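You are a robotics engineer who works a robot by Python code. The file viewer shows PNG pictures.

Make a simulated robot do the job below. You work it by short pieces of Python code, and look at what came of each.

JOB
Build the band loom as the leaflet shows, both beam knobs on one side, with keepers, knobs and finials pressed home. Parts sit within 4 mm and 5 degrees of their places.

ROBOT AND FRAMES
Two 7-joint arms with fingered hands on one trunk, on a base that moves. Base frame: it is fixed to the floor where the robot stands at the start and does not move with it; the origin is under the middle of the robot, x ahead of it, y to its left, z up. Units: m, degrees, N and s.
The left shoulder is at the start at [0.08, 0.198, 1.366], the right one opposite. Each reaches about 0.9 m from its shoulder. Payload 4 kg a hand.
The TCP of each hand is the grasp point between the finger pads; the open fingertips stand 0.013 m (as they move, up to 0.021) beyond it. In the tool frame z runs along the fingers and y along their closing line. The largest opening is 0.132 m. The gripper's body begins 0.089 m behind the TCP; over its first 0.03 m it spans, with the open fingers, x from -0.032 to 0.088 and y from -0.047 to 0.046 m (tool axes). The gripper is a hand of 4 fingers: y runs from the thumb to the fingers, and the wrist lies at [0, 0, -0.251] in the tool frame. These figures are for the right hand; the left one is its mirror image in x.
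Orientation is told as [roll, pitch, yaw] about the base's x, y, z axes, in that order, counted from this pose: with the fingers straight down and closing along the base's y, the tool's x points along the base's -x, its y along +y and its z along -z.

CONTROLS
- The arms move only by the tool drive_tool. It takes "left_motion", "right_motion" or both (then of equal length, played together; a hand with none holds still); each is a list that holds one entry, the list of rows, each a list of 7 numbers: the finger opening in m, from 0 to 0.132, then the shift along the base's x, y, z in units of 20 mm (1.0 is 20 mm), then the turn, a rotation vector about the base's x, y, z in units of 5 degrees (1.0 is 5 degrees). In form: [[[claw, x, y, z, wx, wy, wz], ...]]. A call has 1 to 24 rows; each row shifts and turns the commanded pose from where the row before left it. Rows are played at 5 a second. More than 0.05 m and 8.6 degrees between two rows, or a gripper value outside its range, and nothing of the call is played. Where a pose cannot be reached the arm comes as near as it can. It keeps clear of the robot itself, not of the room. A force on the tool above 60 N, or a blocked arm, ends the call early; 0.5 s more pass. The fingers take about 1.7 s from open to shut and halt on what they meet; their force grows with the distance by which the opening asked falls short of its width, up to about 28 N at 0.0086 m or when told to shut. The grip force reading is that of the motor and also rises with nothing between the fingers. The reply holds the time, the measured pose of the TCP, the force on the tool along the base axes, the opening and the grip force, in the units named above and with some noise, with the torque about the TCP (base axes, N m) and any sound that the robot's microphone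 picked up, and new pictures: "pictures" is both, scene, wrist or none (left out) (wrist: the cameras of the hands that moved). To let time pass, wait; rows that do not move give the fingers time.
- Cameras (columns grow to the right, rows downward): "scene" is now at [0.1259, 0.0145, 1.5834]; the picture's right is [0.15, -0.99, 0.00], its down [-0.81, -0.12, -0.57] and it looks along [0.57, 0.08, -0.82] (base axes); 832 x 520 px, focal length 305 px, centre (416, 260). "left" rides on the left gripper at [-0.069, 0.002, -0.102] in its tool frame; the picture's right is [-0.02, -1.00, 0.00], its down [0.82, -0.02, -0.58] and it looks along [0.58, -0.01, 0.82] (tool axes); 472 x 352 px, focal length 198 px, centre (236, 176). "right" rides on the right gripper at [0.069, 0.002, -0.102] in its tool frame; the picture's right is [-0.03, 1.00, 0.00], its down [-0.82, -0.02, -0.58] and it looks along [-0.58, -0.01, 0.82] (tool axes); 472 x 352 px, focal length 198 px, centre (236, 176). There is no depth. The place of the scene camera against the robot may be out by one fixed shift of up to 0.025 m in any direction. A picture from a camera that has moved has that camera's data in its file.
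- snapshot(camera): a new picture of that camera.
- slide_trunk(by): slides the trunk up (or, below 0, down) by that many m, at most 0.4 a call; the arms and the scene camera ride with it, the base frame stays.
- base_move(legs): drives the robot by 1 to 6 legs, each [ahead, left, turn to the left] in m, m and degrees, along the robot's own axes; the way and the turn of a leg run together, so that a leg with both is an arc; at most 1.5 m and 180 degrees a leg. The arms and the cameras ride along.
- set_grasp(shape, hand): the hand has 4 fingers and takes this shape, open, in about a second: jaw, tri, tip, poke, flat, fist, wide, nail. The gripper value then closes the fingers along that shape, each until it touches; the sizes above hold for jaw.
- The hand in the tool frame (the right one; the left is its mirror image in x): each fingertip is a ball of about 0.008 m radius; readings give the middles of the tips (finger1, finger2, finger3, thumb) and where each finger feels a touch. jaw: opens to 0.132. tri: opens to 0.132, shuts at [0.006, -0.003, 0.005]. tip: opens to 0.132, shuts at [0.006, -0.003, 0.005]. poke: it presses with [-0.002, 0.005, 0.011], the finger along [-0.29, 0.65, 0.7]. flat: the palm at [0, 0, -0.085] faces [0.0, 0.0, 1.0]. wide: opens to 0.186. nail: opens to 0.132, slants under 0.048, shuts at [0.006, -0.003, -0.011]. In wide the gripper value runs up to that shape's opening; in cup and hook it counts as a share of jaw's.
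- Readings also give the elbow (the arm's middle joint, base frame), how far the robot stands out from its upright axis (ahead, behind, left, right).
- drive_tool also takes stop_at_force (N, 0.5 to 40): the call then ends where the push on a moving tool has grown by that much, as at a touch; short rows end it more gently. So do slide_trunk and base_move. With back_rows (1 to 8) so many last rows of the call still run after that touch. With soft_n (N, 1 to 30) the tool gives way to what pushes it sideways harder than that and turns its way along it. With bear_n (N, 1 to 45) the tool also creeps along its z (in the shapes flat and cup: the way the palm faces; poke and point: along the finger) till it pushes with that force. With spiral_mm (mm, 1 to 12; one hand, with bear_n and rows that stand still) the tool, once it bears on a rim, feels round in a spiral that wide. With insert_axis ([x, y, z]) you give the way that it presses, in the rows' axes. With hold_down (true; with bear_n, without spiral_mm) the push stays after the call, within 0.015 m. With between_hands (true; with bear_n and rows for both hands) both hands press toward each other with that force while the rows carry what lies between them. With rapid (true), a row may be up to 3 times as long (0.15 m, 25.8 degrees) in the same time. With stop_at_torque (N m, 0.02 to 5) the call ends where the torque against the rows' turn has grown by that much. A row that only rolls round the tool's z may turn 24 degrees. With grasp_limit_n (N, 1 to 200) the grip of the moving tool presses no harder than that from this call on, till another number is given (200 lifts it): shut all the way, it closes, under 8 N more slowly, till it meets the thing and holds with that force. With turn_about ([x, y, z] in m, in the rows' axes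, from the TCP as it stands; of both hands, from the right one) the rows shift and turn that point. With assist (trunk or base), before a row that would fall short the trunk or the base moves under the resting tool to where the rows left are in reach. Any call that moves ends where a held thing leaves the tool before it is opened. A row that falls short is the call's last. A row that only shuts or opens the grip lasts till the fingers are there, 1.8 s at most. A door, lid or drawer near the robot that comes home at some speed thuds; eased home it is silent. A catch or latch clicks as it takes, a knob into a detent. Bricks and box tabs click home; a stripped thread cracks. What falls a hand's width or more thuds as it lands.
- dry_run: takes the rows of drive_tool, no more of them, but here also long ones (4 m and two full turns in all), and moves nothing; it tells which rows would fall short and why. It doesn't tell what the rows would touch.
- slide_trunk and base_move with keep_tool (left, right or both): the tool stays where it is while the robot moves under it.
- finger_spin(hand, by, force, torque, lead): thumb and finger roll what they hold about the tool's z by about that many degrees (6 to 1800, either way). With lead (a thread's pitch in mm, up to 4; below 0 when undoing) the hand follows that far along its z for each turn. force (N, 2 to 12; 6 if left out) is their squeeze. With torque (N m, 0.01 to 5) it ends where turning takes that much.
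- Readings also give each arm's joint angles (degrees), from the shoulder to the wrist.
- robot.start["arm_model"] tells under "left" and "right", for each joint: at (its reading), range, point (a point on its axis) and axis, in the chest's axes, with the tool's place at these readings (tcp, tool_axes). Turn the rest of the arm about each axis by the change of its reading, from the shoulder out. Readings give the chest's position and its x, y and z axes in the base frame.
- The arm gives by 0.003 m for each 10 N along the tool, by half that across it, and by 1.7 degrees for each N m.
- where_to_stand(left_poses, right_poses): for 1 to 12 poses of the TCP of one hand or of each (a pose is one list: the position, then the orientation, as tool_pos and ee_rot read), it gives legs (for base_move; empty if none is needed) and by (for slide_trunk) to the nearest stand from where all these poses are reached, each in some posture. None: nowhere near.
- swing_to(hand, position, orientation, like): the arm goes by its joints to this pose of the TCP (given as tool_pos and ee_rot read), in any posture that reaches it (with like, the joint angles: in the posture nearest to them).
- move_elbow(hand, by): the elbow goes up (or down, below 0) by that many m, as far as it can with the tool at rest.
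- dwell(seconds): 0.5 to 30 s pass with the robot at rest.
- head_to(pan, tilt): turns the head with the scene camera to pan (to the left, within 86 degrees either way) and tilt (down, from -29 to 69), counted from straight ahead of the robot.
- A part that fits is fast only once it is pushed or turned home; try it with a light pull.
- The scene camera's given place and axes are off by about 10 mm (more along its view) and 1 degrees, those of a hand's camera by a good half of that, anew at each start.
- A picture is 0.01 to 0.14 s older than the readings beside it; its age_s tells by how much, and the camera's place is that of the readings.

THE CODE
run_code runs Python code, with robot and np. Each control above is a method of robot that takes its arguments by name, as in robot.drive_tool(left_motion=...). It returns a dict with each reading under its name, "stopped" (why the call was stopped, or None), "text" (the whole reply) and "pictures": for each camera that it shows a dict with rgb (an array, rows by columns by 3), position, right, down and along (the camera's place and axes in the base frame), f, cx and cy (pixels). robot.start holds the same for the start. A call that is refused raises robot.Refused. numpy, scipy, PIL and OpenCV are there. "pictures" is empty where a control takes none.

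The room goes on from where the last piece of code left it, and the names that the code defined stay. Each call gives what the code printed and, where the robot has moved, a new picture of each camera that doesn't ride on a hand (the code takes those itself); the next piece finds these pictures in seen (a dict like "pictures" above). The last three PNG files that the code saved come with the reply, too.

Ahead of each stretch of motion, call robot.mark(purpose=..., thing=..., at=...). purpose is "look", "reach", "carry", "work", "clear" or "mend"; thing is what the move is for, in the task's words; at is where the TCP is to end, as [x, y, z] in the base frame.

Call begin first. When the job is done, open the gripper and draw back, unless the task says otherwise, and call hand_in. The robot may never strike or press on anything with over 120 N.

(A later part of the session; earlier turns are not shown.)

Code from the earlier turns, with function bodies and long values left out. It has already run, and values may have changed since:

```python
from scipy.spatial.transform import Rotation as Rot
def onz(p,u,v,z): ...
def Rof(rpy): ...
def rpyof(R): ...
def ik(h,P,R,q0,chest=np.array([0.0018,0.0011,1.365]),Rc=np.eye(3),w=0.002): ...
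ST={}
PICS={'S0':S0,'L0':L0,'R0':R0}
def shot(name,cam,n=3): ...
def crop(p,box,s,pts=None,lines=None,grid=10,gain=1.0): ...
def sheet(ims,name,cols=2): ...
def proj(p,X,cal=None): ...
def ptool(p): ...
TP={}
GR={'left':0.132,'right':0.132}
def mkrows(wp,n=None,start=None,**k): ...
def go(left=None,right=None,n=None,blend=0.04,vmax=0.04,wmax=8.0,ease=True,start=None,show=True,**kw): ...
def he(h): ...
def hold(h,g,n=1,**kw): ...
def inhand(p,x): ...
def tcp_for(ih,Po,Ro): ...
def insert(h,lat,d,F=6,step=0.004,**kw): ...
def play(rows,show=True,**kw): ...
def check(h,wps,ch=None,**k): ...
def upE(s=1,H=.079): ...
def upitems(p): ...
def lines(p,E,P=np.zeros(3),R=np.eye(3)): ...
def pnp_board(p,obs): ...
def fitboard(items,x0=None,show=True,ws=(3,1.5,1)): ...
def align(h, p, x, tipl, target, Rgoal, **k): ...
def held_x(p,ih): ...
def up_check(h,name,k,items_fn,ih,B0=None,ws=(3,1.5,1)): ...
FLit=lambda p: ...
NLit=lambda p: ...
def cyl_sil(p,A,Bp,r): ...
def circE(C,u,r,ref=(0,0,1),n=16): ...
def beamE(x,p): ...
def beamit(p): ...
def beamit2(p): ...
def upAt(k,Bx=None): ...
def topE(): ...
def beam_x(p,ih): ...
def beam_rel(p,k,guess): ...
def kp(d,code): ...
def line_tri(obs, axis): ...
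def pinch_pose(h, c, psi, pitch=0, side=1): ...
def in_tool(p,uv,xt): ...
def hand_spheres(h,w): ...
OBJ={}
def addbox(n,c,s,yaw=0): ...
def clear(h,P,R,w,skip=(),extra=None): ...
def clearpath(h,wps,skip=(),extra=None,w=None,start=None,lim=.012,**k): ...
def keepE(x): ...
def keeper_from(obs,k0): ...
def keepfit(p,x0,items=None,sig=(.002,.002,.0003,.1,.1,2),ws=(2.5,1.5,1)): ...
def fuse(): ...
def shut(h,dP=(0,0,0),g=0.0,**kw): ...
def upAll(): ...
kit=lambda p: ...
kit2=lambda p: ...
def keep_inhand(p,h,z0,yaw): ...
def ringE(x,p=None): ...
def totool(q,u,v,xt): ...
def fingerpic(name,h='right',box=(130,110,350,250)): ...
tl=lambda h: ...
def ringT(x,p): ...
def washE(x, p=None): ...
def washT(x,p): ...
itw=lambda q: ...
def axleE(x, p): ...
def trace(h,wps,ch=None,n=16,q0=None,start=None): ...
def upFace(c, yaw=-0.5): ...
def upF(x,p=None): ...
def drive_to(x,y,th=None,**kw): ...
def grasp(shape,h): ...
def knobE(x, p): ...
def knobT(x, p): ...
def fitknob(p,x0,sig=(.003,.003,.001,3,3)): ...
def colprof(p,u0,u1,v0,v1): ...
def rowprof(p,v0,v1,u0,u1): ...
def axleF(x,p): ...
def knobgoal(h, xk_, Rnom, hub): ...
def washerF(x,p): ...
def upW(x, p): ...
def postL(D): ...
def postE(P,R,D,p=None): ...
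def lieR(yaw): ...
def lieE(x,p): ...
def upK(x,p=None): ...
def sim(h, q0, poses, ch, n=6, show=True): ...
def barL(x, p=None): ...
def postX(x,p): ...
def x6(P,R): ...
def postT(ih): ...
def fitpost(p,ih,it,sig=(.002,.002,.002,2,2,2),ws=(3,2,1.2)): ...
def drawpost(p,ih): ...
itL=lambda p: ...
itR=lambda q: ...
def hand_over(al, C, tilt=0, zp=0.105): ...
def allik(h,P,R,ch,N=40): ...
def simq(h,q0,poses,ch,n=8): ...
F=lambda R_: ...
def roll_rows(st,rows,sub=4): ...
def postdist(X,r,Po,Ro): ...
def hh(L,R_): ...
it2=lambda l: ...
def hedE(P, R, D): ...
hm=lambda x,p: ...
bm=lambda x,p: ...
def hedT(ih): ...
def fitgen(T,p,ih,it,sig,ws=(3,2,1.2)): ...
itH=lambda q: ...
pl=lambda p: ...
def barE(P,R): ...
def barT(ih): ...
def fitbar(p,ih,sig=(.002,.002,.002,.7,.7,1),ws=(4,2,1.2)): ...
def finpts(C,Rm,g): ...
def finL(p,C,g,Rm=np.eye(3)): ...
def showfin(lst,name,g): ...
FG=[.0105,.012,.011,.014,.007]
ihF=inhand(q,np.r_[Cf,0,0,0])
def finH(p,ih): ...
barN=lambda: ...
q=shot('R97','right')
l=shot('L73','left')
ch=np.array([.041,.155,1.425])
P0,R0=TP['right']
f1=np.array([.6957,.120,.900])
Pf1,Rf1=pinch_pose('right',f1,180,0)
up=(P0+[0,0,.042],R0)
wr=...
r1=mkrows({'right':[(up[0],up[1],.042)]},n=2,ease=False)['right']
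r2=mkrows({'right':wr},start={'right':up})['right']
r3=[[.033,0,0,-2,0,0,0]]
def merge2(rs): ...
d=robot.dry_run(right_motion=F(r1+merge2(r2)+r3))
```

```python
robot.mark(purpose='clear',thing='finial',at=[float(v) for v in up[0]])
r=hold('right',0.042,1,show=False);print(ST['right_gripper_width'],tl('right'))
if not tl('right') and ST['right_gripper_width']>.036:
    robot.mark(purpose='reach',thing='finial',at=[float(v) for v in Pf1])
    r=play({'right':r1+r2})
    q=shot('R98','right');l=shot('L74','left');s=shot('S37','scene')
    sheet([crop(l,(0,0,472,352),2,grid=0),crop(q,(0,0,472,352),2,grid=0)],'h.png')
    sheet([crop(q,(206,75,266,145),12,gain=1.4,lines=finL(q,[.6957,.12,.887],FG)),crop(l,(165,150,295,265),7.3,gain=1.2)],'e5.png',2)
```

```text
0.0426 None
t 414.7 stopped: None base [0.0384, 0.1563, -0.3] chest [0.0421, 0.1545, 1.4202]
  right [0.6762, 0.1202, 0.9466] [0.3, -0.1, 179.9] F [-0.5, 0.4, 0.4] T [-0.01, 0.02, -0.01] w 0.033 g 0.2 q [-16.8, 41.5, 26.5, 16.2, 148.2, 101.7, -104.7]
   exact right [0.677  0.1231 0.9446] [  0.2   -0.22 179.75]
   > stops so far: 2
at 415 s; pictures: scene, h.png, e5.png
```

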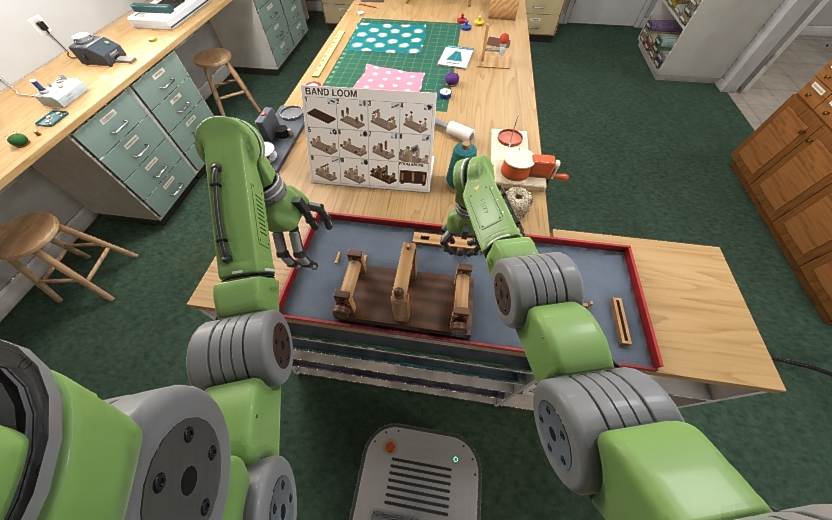

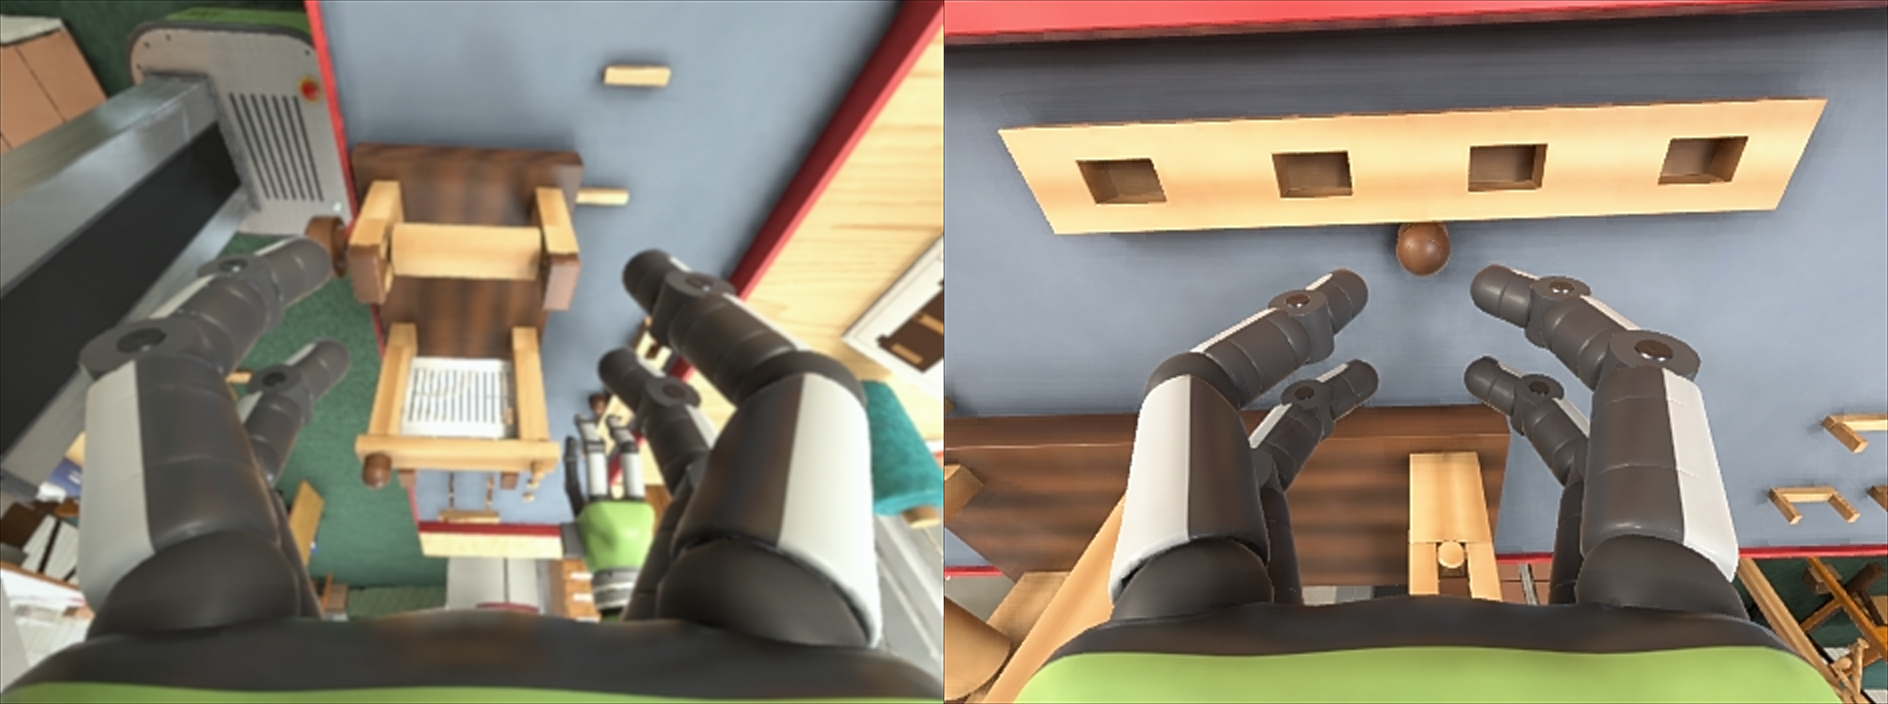

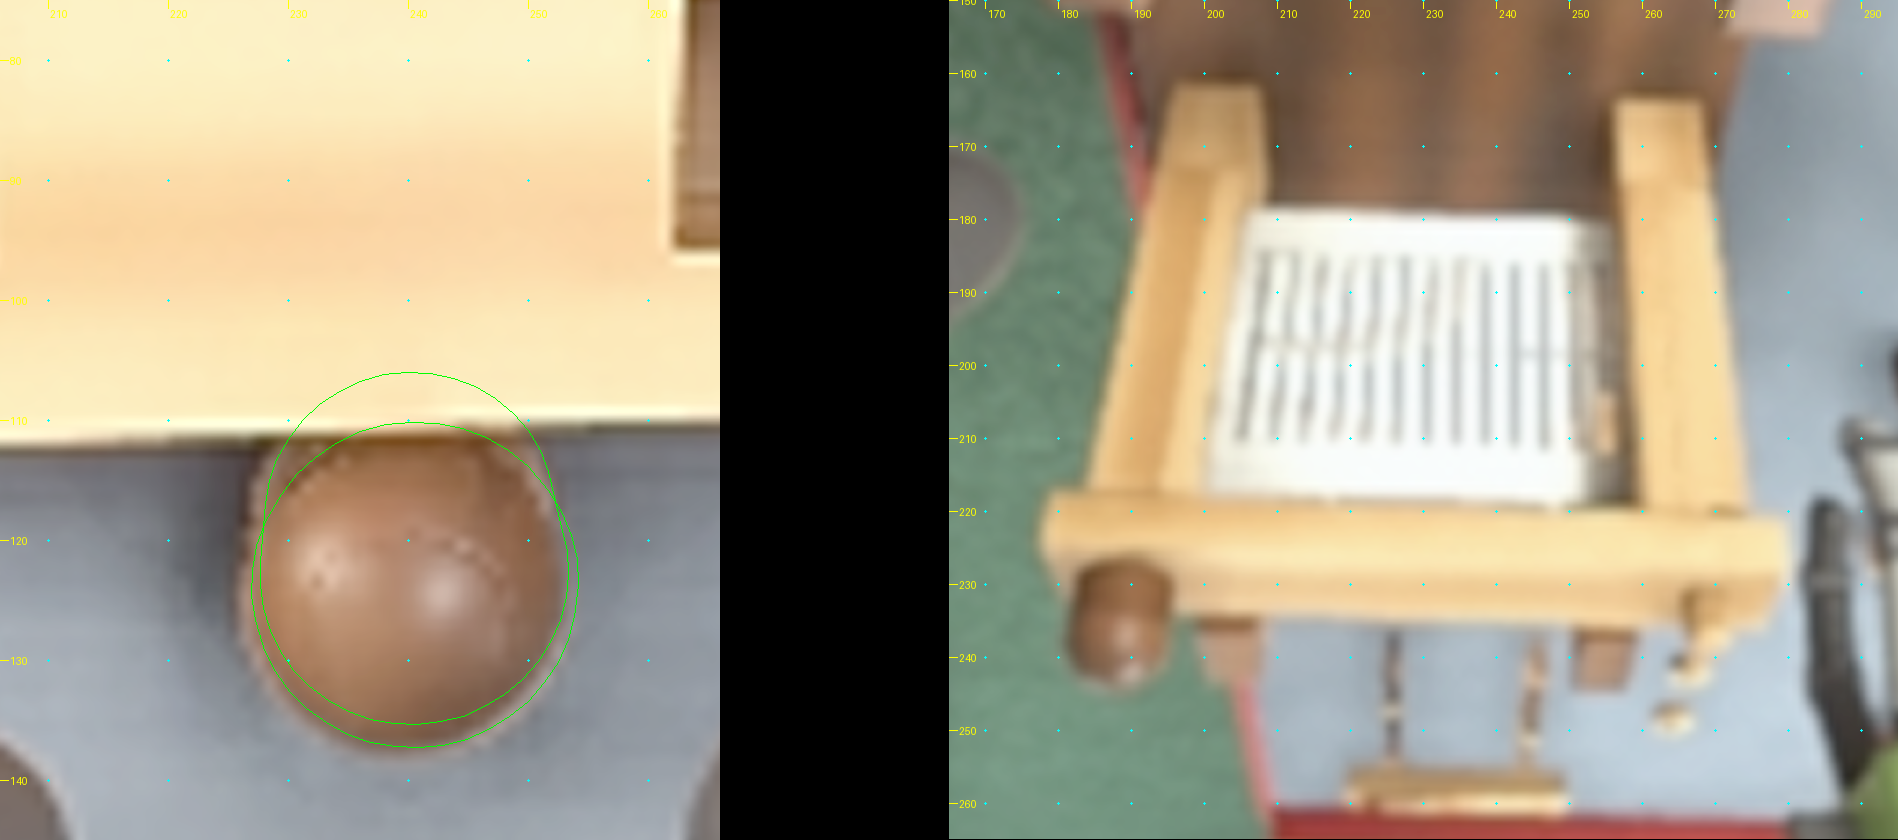

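```python
q=shot('R99','right');Pq,Rq=ptool(q);print(Pq,onz(q,240,111,.9015))
def finfit(p,C0,Rm=np.eye(3),lo=200,hi=340):
    # fit the dome's outline (lower and side parts) by radial edge search
    C=np.array(C0,float)
    g=p['rgb'].astype(float);red=(g[...,0]-g[...,2])/(g.sum(2)+30)
    from scipy.ndimage import map_coordinates
    for it in range(3):
        h=finL(p,C,FG,Rm)[1];c=h[:-1].mean(0);c=(h.min(0)+h.max(0))/2;res=[]
        for a in np.radians(np.arange(-10,191,10)):
            d=np.array([np.cos(a),np.sin(a)]);rm=max((h-c)@d);t=np.arange(rm-4,rm+4,.1);pts=c+t[:,None]*d-.5
            v=map_coordinates(red,[pts[:,1],pts[:,0]],order=1);th=(v[:10].mean()+v[-10:].mean())/2
            k=np.where(v>th)[0]
            if len(k): res.append((d,t[k[-1]]-rm))
        A=np.array([np.r_[d,1] for d,e in res]);b=np.array([e for d,e in res]);x=np.linalg.lstsq(A[:,:2],b,rcond=None)[0]
        uv=proj(p,C+[0,0,.014])+x;C=onz(p,*uv,C[2]+.014)-[0,0,.014]
    return C,np.round(np.std(b),2)
C1,sd=finfit(q,[.6957,.1205,.887]);print(C1,sd)
crop(q,(216,100,266,145),14,gain=1.4,lines=finL(q,C1,FG)).save('e6.png')
```

```text
[0.677  0.1231 0.9446] [0.7064 0.1203 0.9015]
[0.6957 0.1208 0.887 ] 0.18
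at 415 s; pictures: e6.png
```

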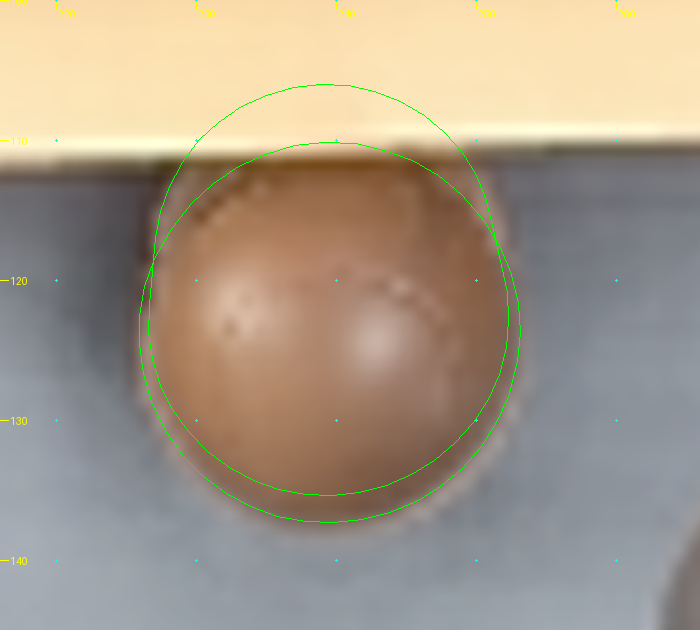

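```python
TP['right']=ptool(q)
Pf1,Rf1=pinch_pose('right',[.6953,.1208,.900],180,0);print(Pf1)
r=go(right=[(Pf1+[0,0,.02],Rf1,0.033),(Pf1,Rf1,0.032)],n=5,blend=.005)
q=shot('R100','right');C1,sd=finfit(q,C1);Pq,Rq=ptool(q);print(C1,sd,'pinch point',Pq+Rq@[.018,0,.0045],'in tool',Rq.T@(C1+[0,0,.013]-Pq))
crop(q,(186,105,286,205),9,gain=1.4,lines=finL(q,C1,FG)).save('e7.png')
```

```text
[0.6773 0.1208 0.905 ]
t 416.1 stopped: None base [0.0384, 0.1563, -0.3] chest [0.0421, 0.1537, 1.4109]
  right [0.6787, 0.1187, 0.9039] [-0.1, 0.0, -179.8] F [0.7, 0.4, 0.3] T [0.0, 0.0, -0.04] w 0.0324 g 0.0 q [-16.5, 46.2, 15.1, 18.5, 151.4, 95.3, -102.9]
   exact right [0.6791 0.1204 0.9032] [  -0.25    0.06 -179.66]
   > stops so far: 2
[0.6959 0.1201 0.887 ] 0.44 pinch point [0.6971 0.1206 0.8988] in tool [0.0168 0.0004 0.0033]
at 416 s; pictures: scene, e7.png
```

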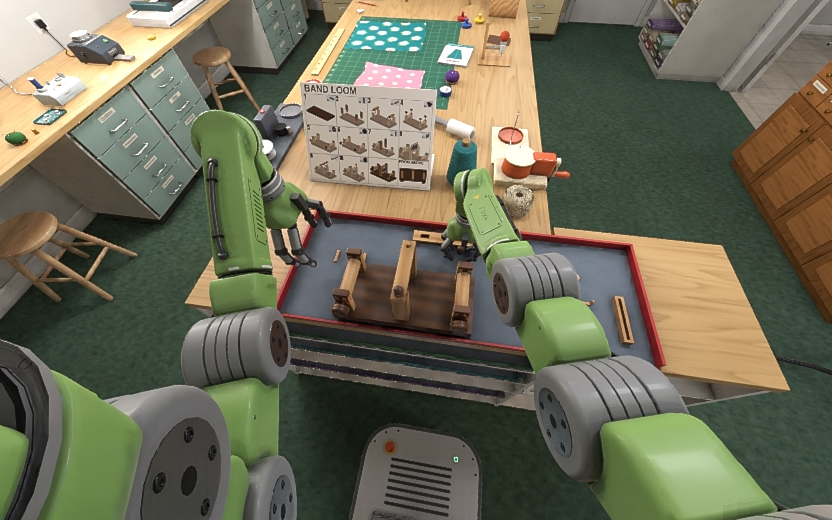

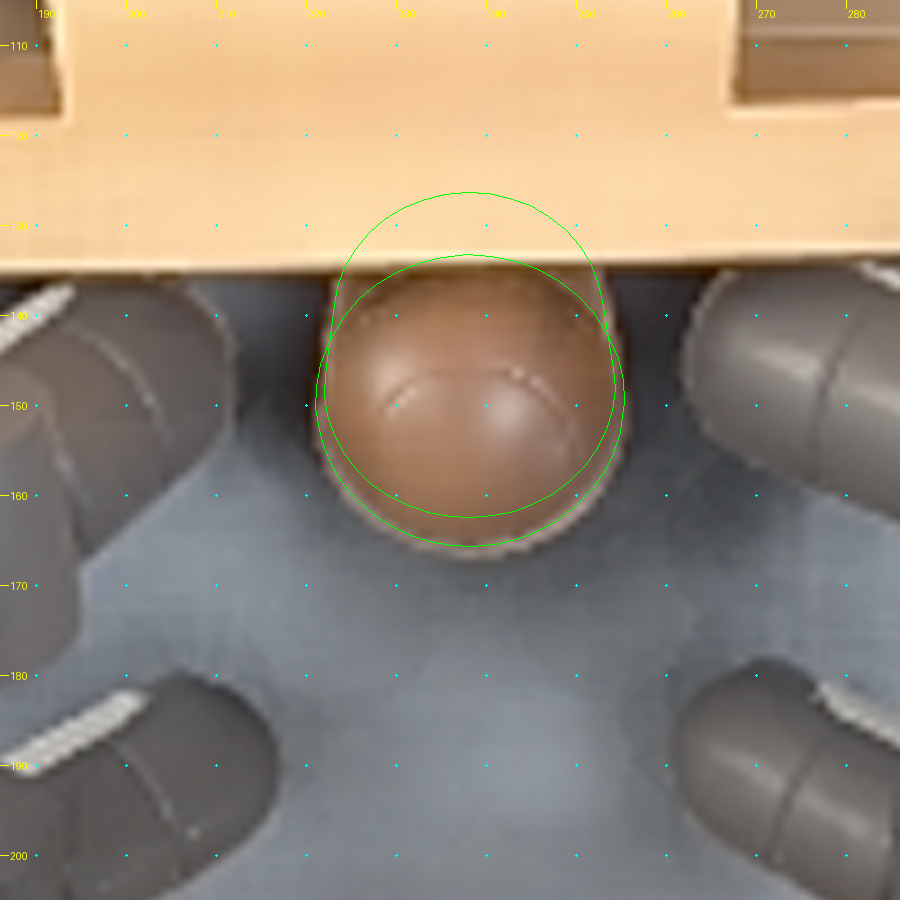

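```python
r=shut('right',[-0.0014,-0.0003,0.001]);print(ST['right_fingertips'])
q=shot('R101','right');C1,sd=finfit(q,C1);ihF1=inhand(q,np.r_[C1,0,0,0]);print(C1,sd,ihF1[0])
ok=ST['right_grip_force']>20 and ST['right_touch'] and ST['right_touch'][0] is not None and ST['right_touch'][3] is not None
fuse();P0,R0=TP['right']
Pt,Rt=tcp_for(ihF1,[.583,.251,1.0585+.008],np.eye(3));print(Pt,rpyof(Rt))
wr=[(P0+[-0.004,0,.10],None,None),(np.array([0.635,0.17,1.09]),None,None),(Pt+[0.012,-0.012,.016],None,None),(Pt,Rt,None)]
rows=mkrows({'right':wr},blend=.03);d=robot.dry_run(right_motion=F(rows['right']));print(len(rows['right']),d['text'])
exF=np.array([list(ihF1[0]+ihF1[1]@[0,0,.01])+[.0115]])
clearpath('right',wr,w=.02,extra=exF,skip=('floor','fin1'),lim=.03,blend=.03)
crop(q,(186,105,286,205),9,gain=1.4,lines=finL(q,C1,FG)).save('e8.png')
```

```text
t 417.5 stopped: None base [0.0384, 0.1563, -0.3] chest [0.0421, 0.1537, 1.4109]
  right [0.6759, 0.1189, 0.9045] [-0.2, 0.1, -179.8] F [0.0, -0.6, 0.9] T [0.0, -0.08, -0.03] w 0.0144 g 0.1 q [-16.4, 44.8, 16.7, 19.0, 151.0, 96.2, -103.2]
   exact right [0.6778 0.1185 0.904 ] [  -0.23    0.14 -179.72]
   > right_touch: [[0.0187, 0.0121, 0.0051], -, -, [0.0178, -0.0106, 0.005]]
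   > stops so far: 2
[[0.0179, 0.0181, 0.0058], [-0.018, 0.0095, 0.0046], [-0.0177, -0.0081, 0.0054], [0.0184, -0.0177, 0.0045]]
[0.6955 0.1178 0.887 ] 0.32 [0.0176 0.0008 0.0171]
[0.5653 0.2517 1.0835] [  -0.2257    0.1375 -179.7226]
10 every row is in reach
right fingertips at the last pose, as now bent (base frame): [[0.582, 0.232, 1.079], [0.546, 0.241, 1.08], [0.546, 0.259, 1.08], [0.582, 0.268, 1.08]]
clearance right {'rack': 2.3, 'bar': 18.0, 'postF': 29.9, 'pinF': 6.0}
at 417 s; pictures: scene, e8.png
```

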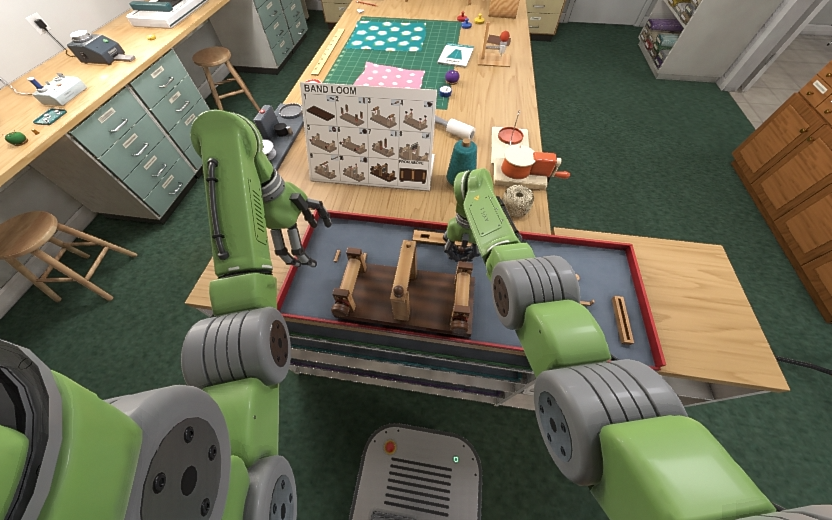

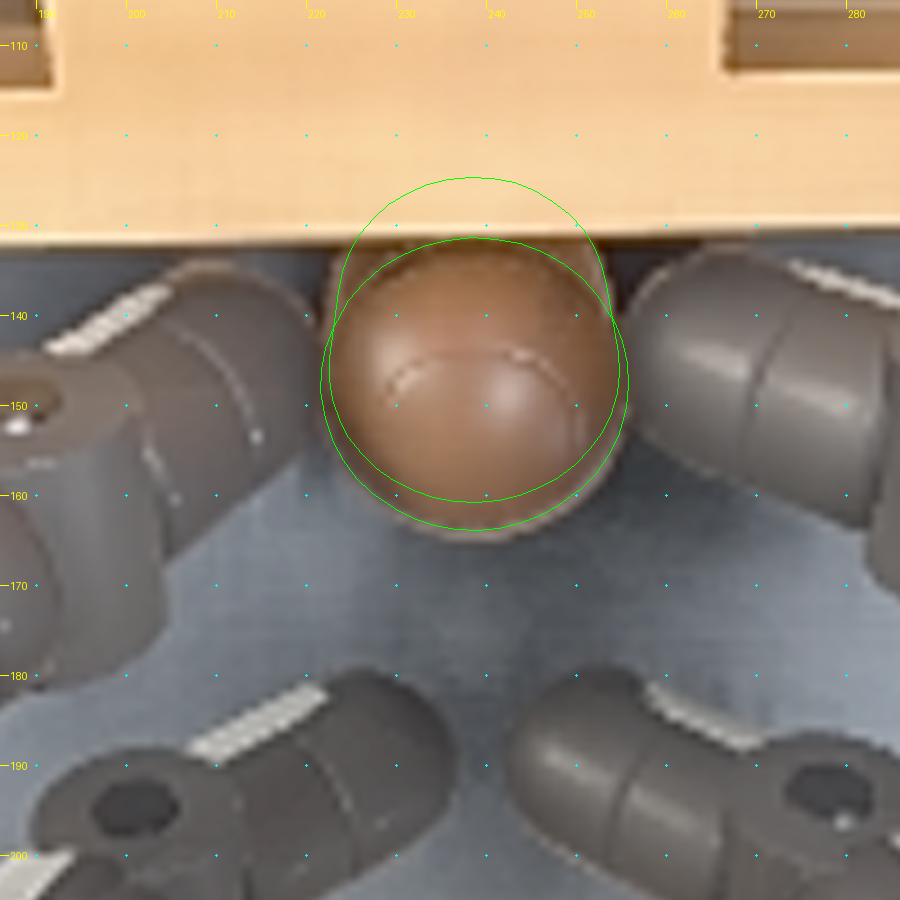

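```python
r=hold('right',0.0,2,show=False);print(ST['right_grip_force'],ST['right_touch'])
ok=ST['right_grip_force']>20 and ST['right_touch'] and ST['right_touch'][0] is not None and ST['right_touch'][3] is not None
if ok:
    robot.mark(purpose='carry',thing='finial',at=[float(Pt[0]),float(Pt[1]),1.064])
    r=play({'right':rows['right']+[[0,0,0,0,0,0,0]]})
    q=shot('R102','right');l=shot('L75','left')
    sheet([crop(q,(186,75,286,185),9,gain=1.2,lines=finH(q,ihF1)+lines(q,barN())),crop(l,(245,215,300,275),16,gain=1.3)],'e9.png',2)
```

```text
27.6 [[0.0198, 0.0104, 0.004], None, None, [0.0179, -0.0096, 0.0034]]
t 420.7 stopped: None base [0.0384, 0.1563, -0.3] chest [0.0416, 0.154, 1.4109]
  right [0.566, 0.2504, 1.0842] [-0.1, 0.1, -179.8] F [-0.5, 0.1, 0.0] T [-0.04, 0.02, 0.01] w 0.0129 g 28.3 q [-33.6, 21.0, 64.2, 22.9, 127.7, 137.7, -109.2]
   exact right [0.5661 0.251  1.0844] [  -0.19    0.12 -179.72]
   > right_touch: [[0.018, 0.0102, 0.0041], -, -, [0.018, -0.0104, 0.0036]]
   > stops so far: 2
at 421 s; pictures: scene, e9.png
```

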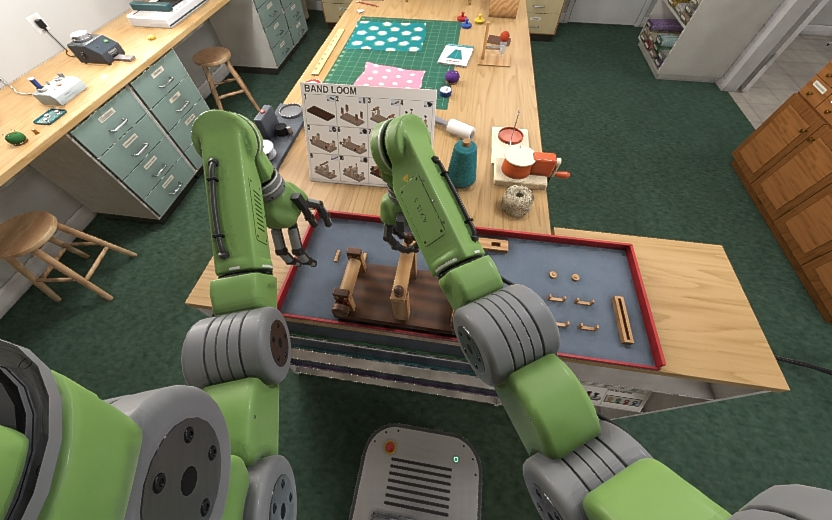

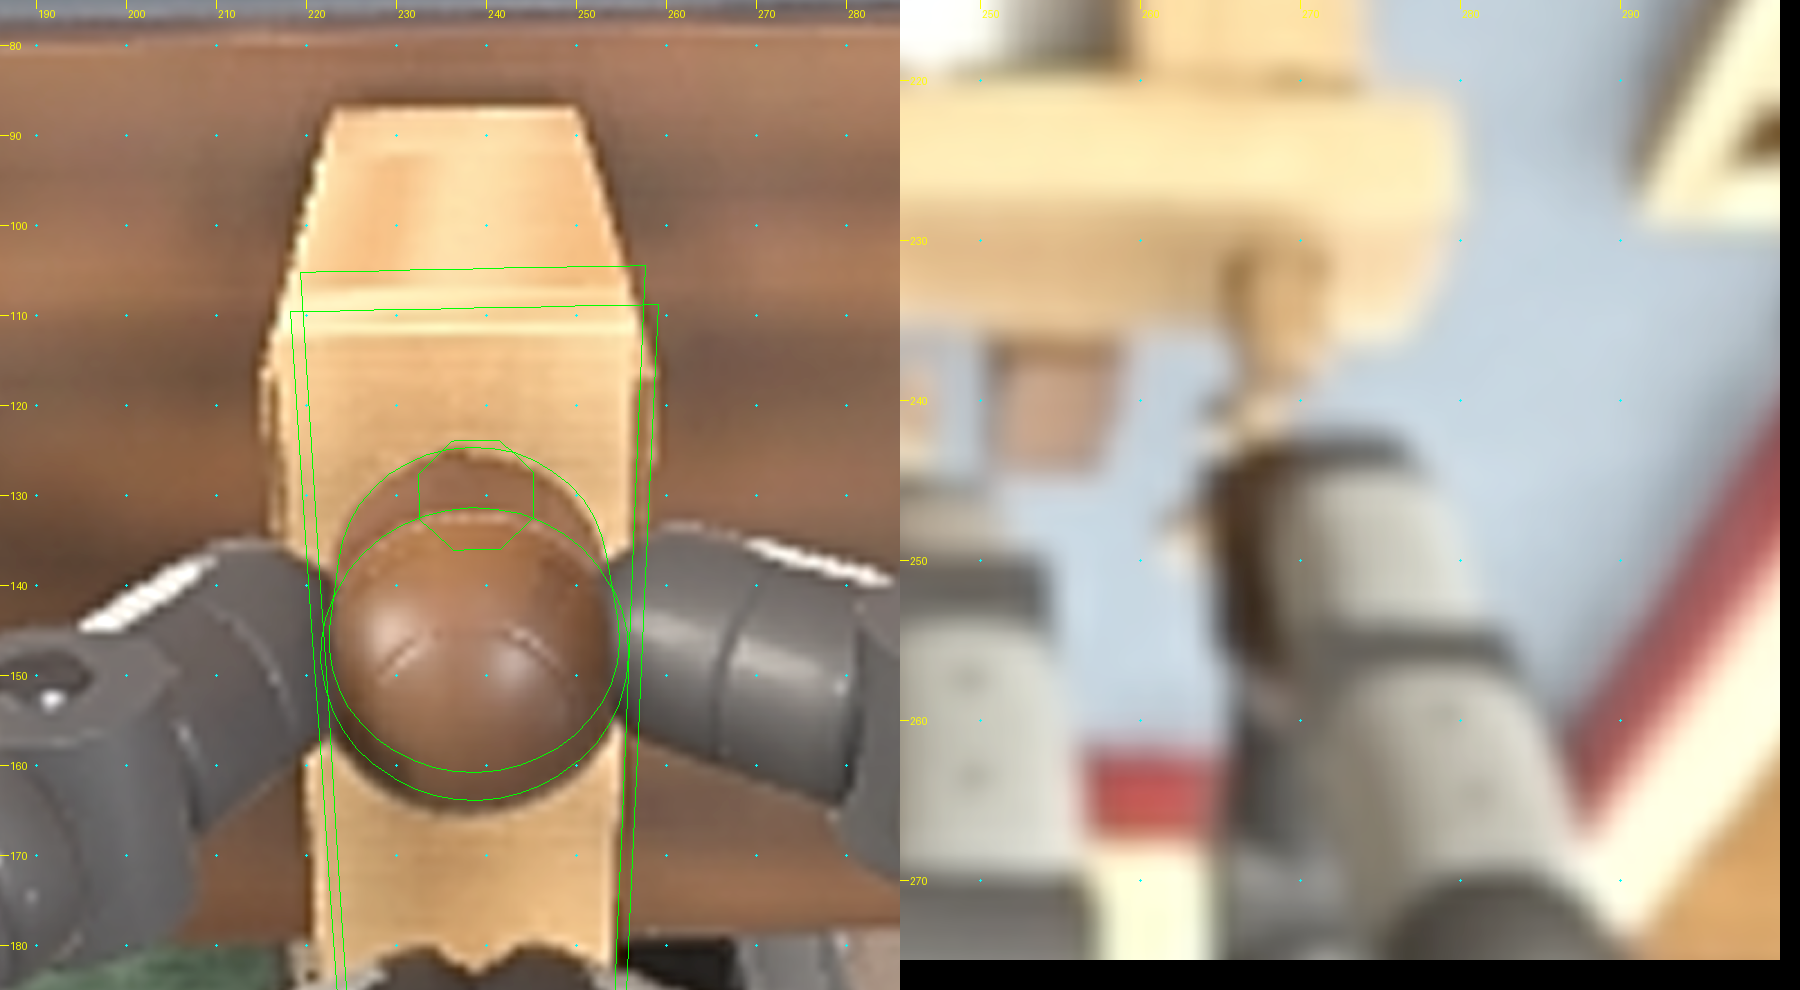

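```python
q=PICS['R102'];l=PICS['L75']
a_,b_=onz(q,216.9,112,1.047),onz(q,256.8,111.4,1.047);c_,d_=onz(q,220.7,175,1.047),onz(q,254,175,1.047);print(a_,b_,c_,d_)
pin=np.array([(a_[0]+b_[0])/2-.0163,(a_[1]+b_[1]+c_[1]+d_[1])/4,1.047])
xf=held_x(q,ihF1);Cn=onz(q,*(proj(q,xf[:3]+[0,0,.008])+[-.7,.7]),xf[2]+.008)-[0,0,.008];print('pin',pin,'finial',xf[:3],Cn,'offset',pin-Cn)
sheet([crop(q,(206,100,266,175),12,gain=1.2,lines=finL(q,Cn,FG)),crop(l,(250,220,290,265),20,gain=1.3,lines=finL(l,Cn,FG)+lines(l,cyl_sil(l,pin,pin+[0,0,.0115],.0047)))],'f1.png',2)
```

```text
[0.5971 0.2661 1.047 ] [0.5968 0.2362 1.047 ] [0.54  0.267 1.047] [0.5393 0.2366 1.047 ]
pin [0.5806 0.2515 1.047 ] finial [0.5838 0.2503 1.0673] [0.5833 0.2508 1.0673] offset [-0.0026  0.0007 -0.0203]
at 421 s; pictures: f1.png
```

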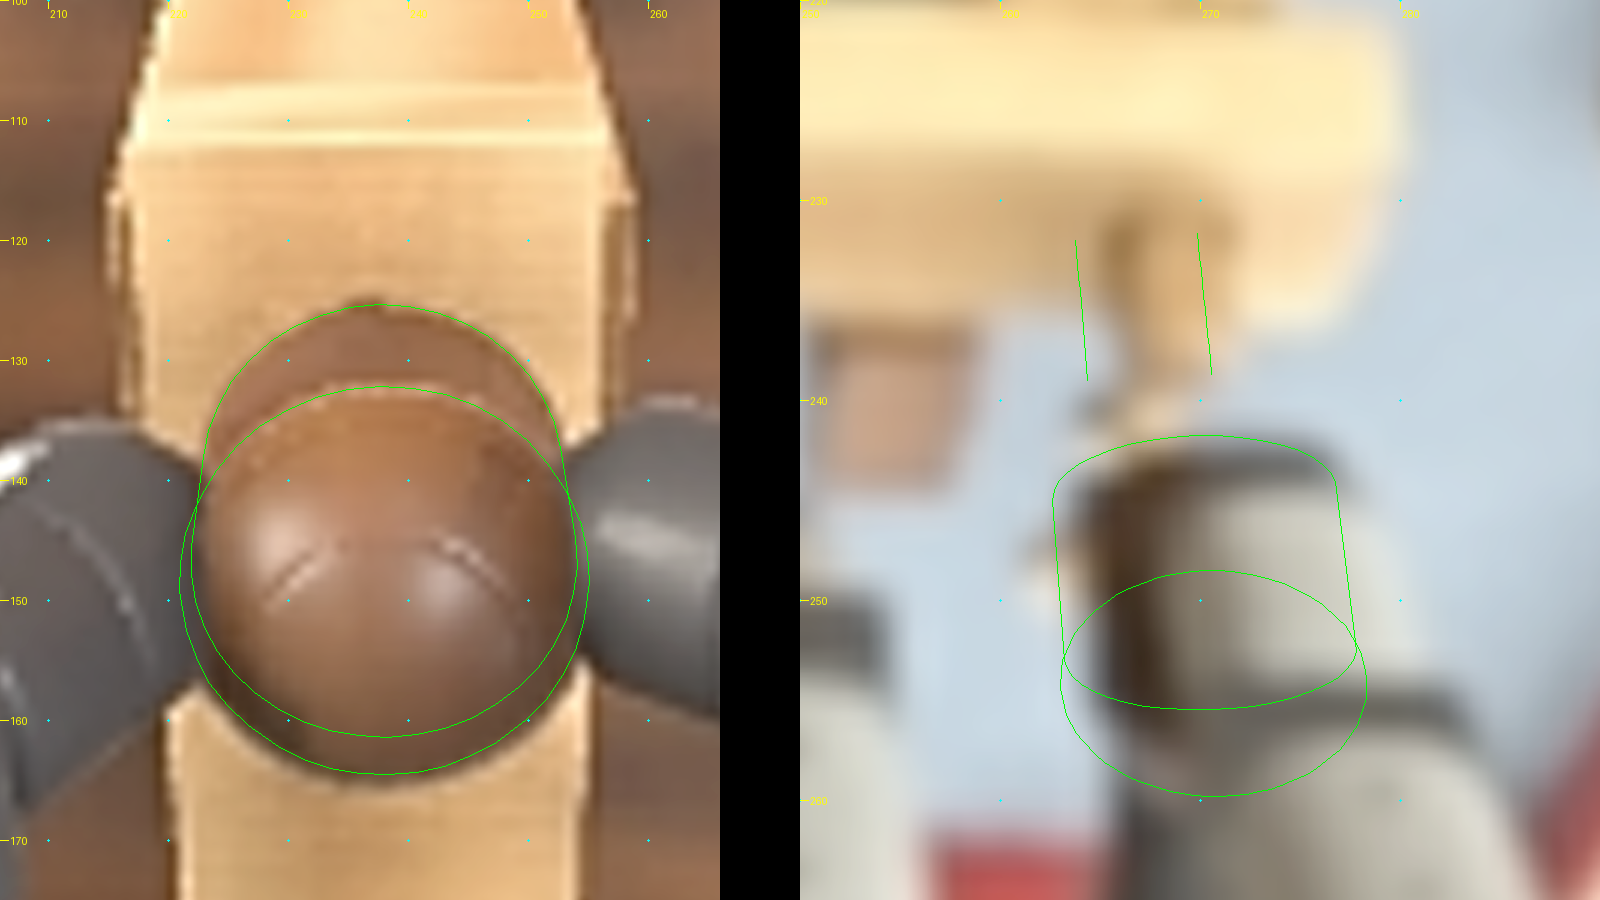

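```python
robot.mark(purpose='work',thing='finial',at=[0.5637,0.2517,1.064])
r=insert('right',[-0.0024,0.0007,-0.003],[0,0,-0.021],F=4.5,step=.0035)
q=shot('R103','right');l=shot('L76','left');print(held_x(q,ihF1))
sheet([crop(q,(196,95,276,185),10,gain=1.3,lines=finH(q,ihF1)),crop(l,(250,212,290,257),20,gain=1.3)],'f2.png',2)
```

```text
t 422.9 stopped: stopped in row 7 (right hand): the force on the tool changed by as much as was asked; the commanded pose now lies on the row's line, as far along as the tool got base [0.0384, 0.1563, -0.3] chest [0.0423, 0.1553, 1.4118]
  right [0.5626, 0.2518, 1.065] [-0.1, 0.1, -179.8] F [-0.5, -0.1, 2.4] T [-0.07, -0.06, -0.02] w 0.0129 g 28.0 q [-34.0, 19.7, 61.9, 25.1, 129.5, 135.1, -107.0]
   exact right [0.5641 0.2533 1.0642] [  -0.28    0.13 -179.76]
   > right_touch: [[0.0186, 0.0109, 0.0037], -, -, [0.0183, -0.01, 0.0039]]
   > heard: snap
   > stops so far: 2
   went [-0.002   0.0023 -0.0202]
[ 0.5818  0.2526  1.0471  0.05    0.0106 -0.0405]
at 423 s; pictures: scene, f2.png
```

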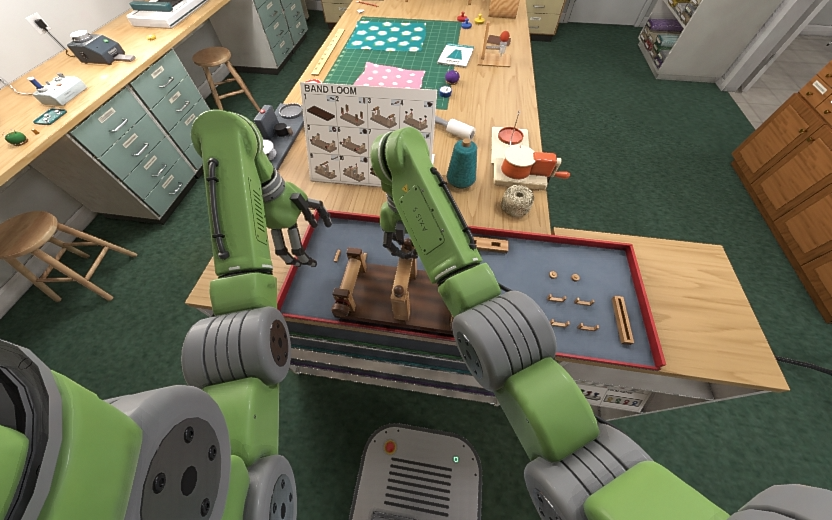

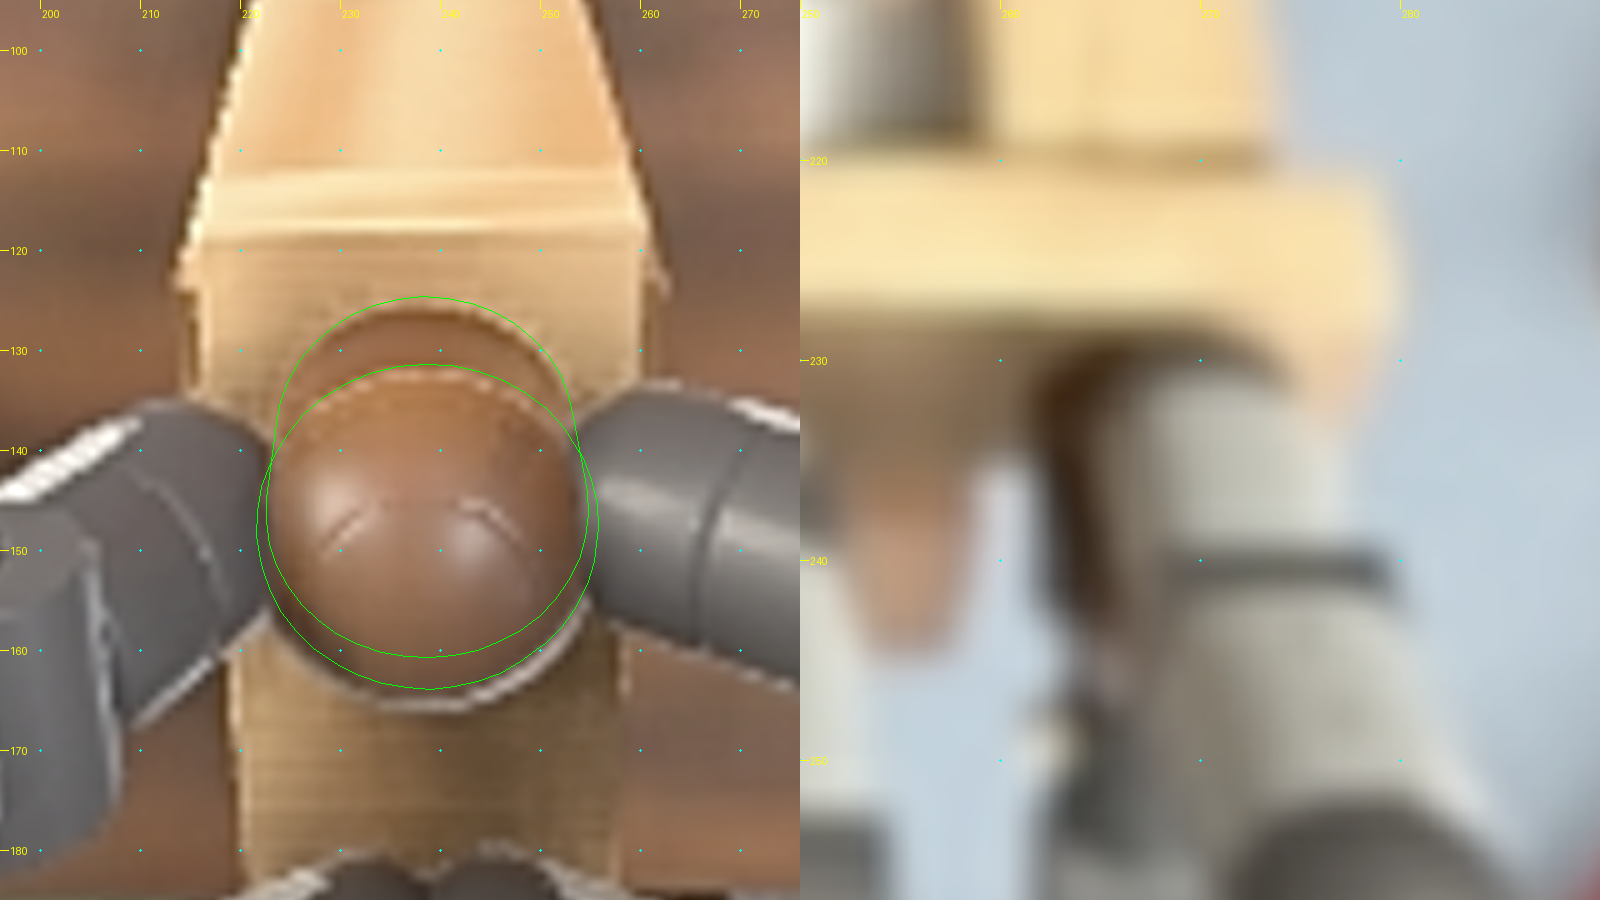

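```python
addbox('finF',[.582,.2515,1.058],[.022,.022,.022]);OBJ.pop('fin1',None)
robot.mark(purpose='clear',thing='finial',at=[0.535,0.0,1.11])
r=hold('right',0.045,1,show=False);print(ST['right_gripper_width'],tl('right'))
fuse();P0,R0=TP['right'];up=(P0+[0,0,.045],R0)
wr=[(np.array([0.555,0.15,1.125]),Rof([0,0,145]),0.07),(np.array([0.535,0.0,1.11]),Rof([0,-10,95]),0.09)]
r1=mkrows({'right':[(up[0],up[1],.055)]},n=3,ease=False)['right'];GR['right']=.055;r2=mkrows({'right':wr},start={'right':up})['right']
d=robot.dry_run(right_motion=F(r1+r2));print(len(r2),d['text']);clearpath('right',wr,start=up,lim=.04)
if not tl('right') and ST['right_gripper_width']>.04 and 'every row is in reach' in d['text']:
    r=play({'right':r1+r2})
    q=shot('R104','right');l=shot('L77','left');s=shot('S38','scene')
    sheet([crop(l,(140,60,320,260),5,grid=0,gain=1.1),crop(q,(146,60,326,260),5,grid=0,gain=1.1)],'h.png')
    crop(s,(320,225,490,350),10,gain=1.3,grid=0).save('f3.png')
```

```text
0.0454 None
12 every row is in reach
right fingertips at the last pose, as now bent (base frame): [[0.505, -0.02, 1.102], [0.503, 0.015, 1.108], [0.562, 0.021, 1.108], [0.567, -0.015, 1.102]]
clearance right {'finF': 30.3}
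t 427.8 stopped: None base [0.0384, 0.1563, -0.3] chest [0.0419, 0.1541, 1.4169]
  right [0.5355, -0.0009, 1.1103] [0.1, -10.0, 94.9] F [-0.5, -0.6, 0.6] T [-0.03, 0.0, 0.05] w 0.089 g 0.1 q [-0.2, -14.0, 91.0, 40.5, 118.0, 162.9, -73.1]
   exact right [ 0.5358 -0.0013  1.1096] [ 0.11 -9.99 94.93]
   > stops so far: 2
at 428 s; pictures: scene, h.png, f3.png
```

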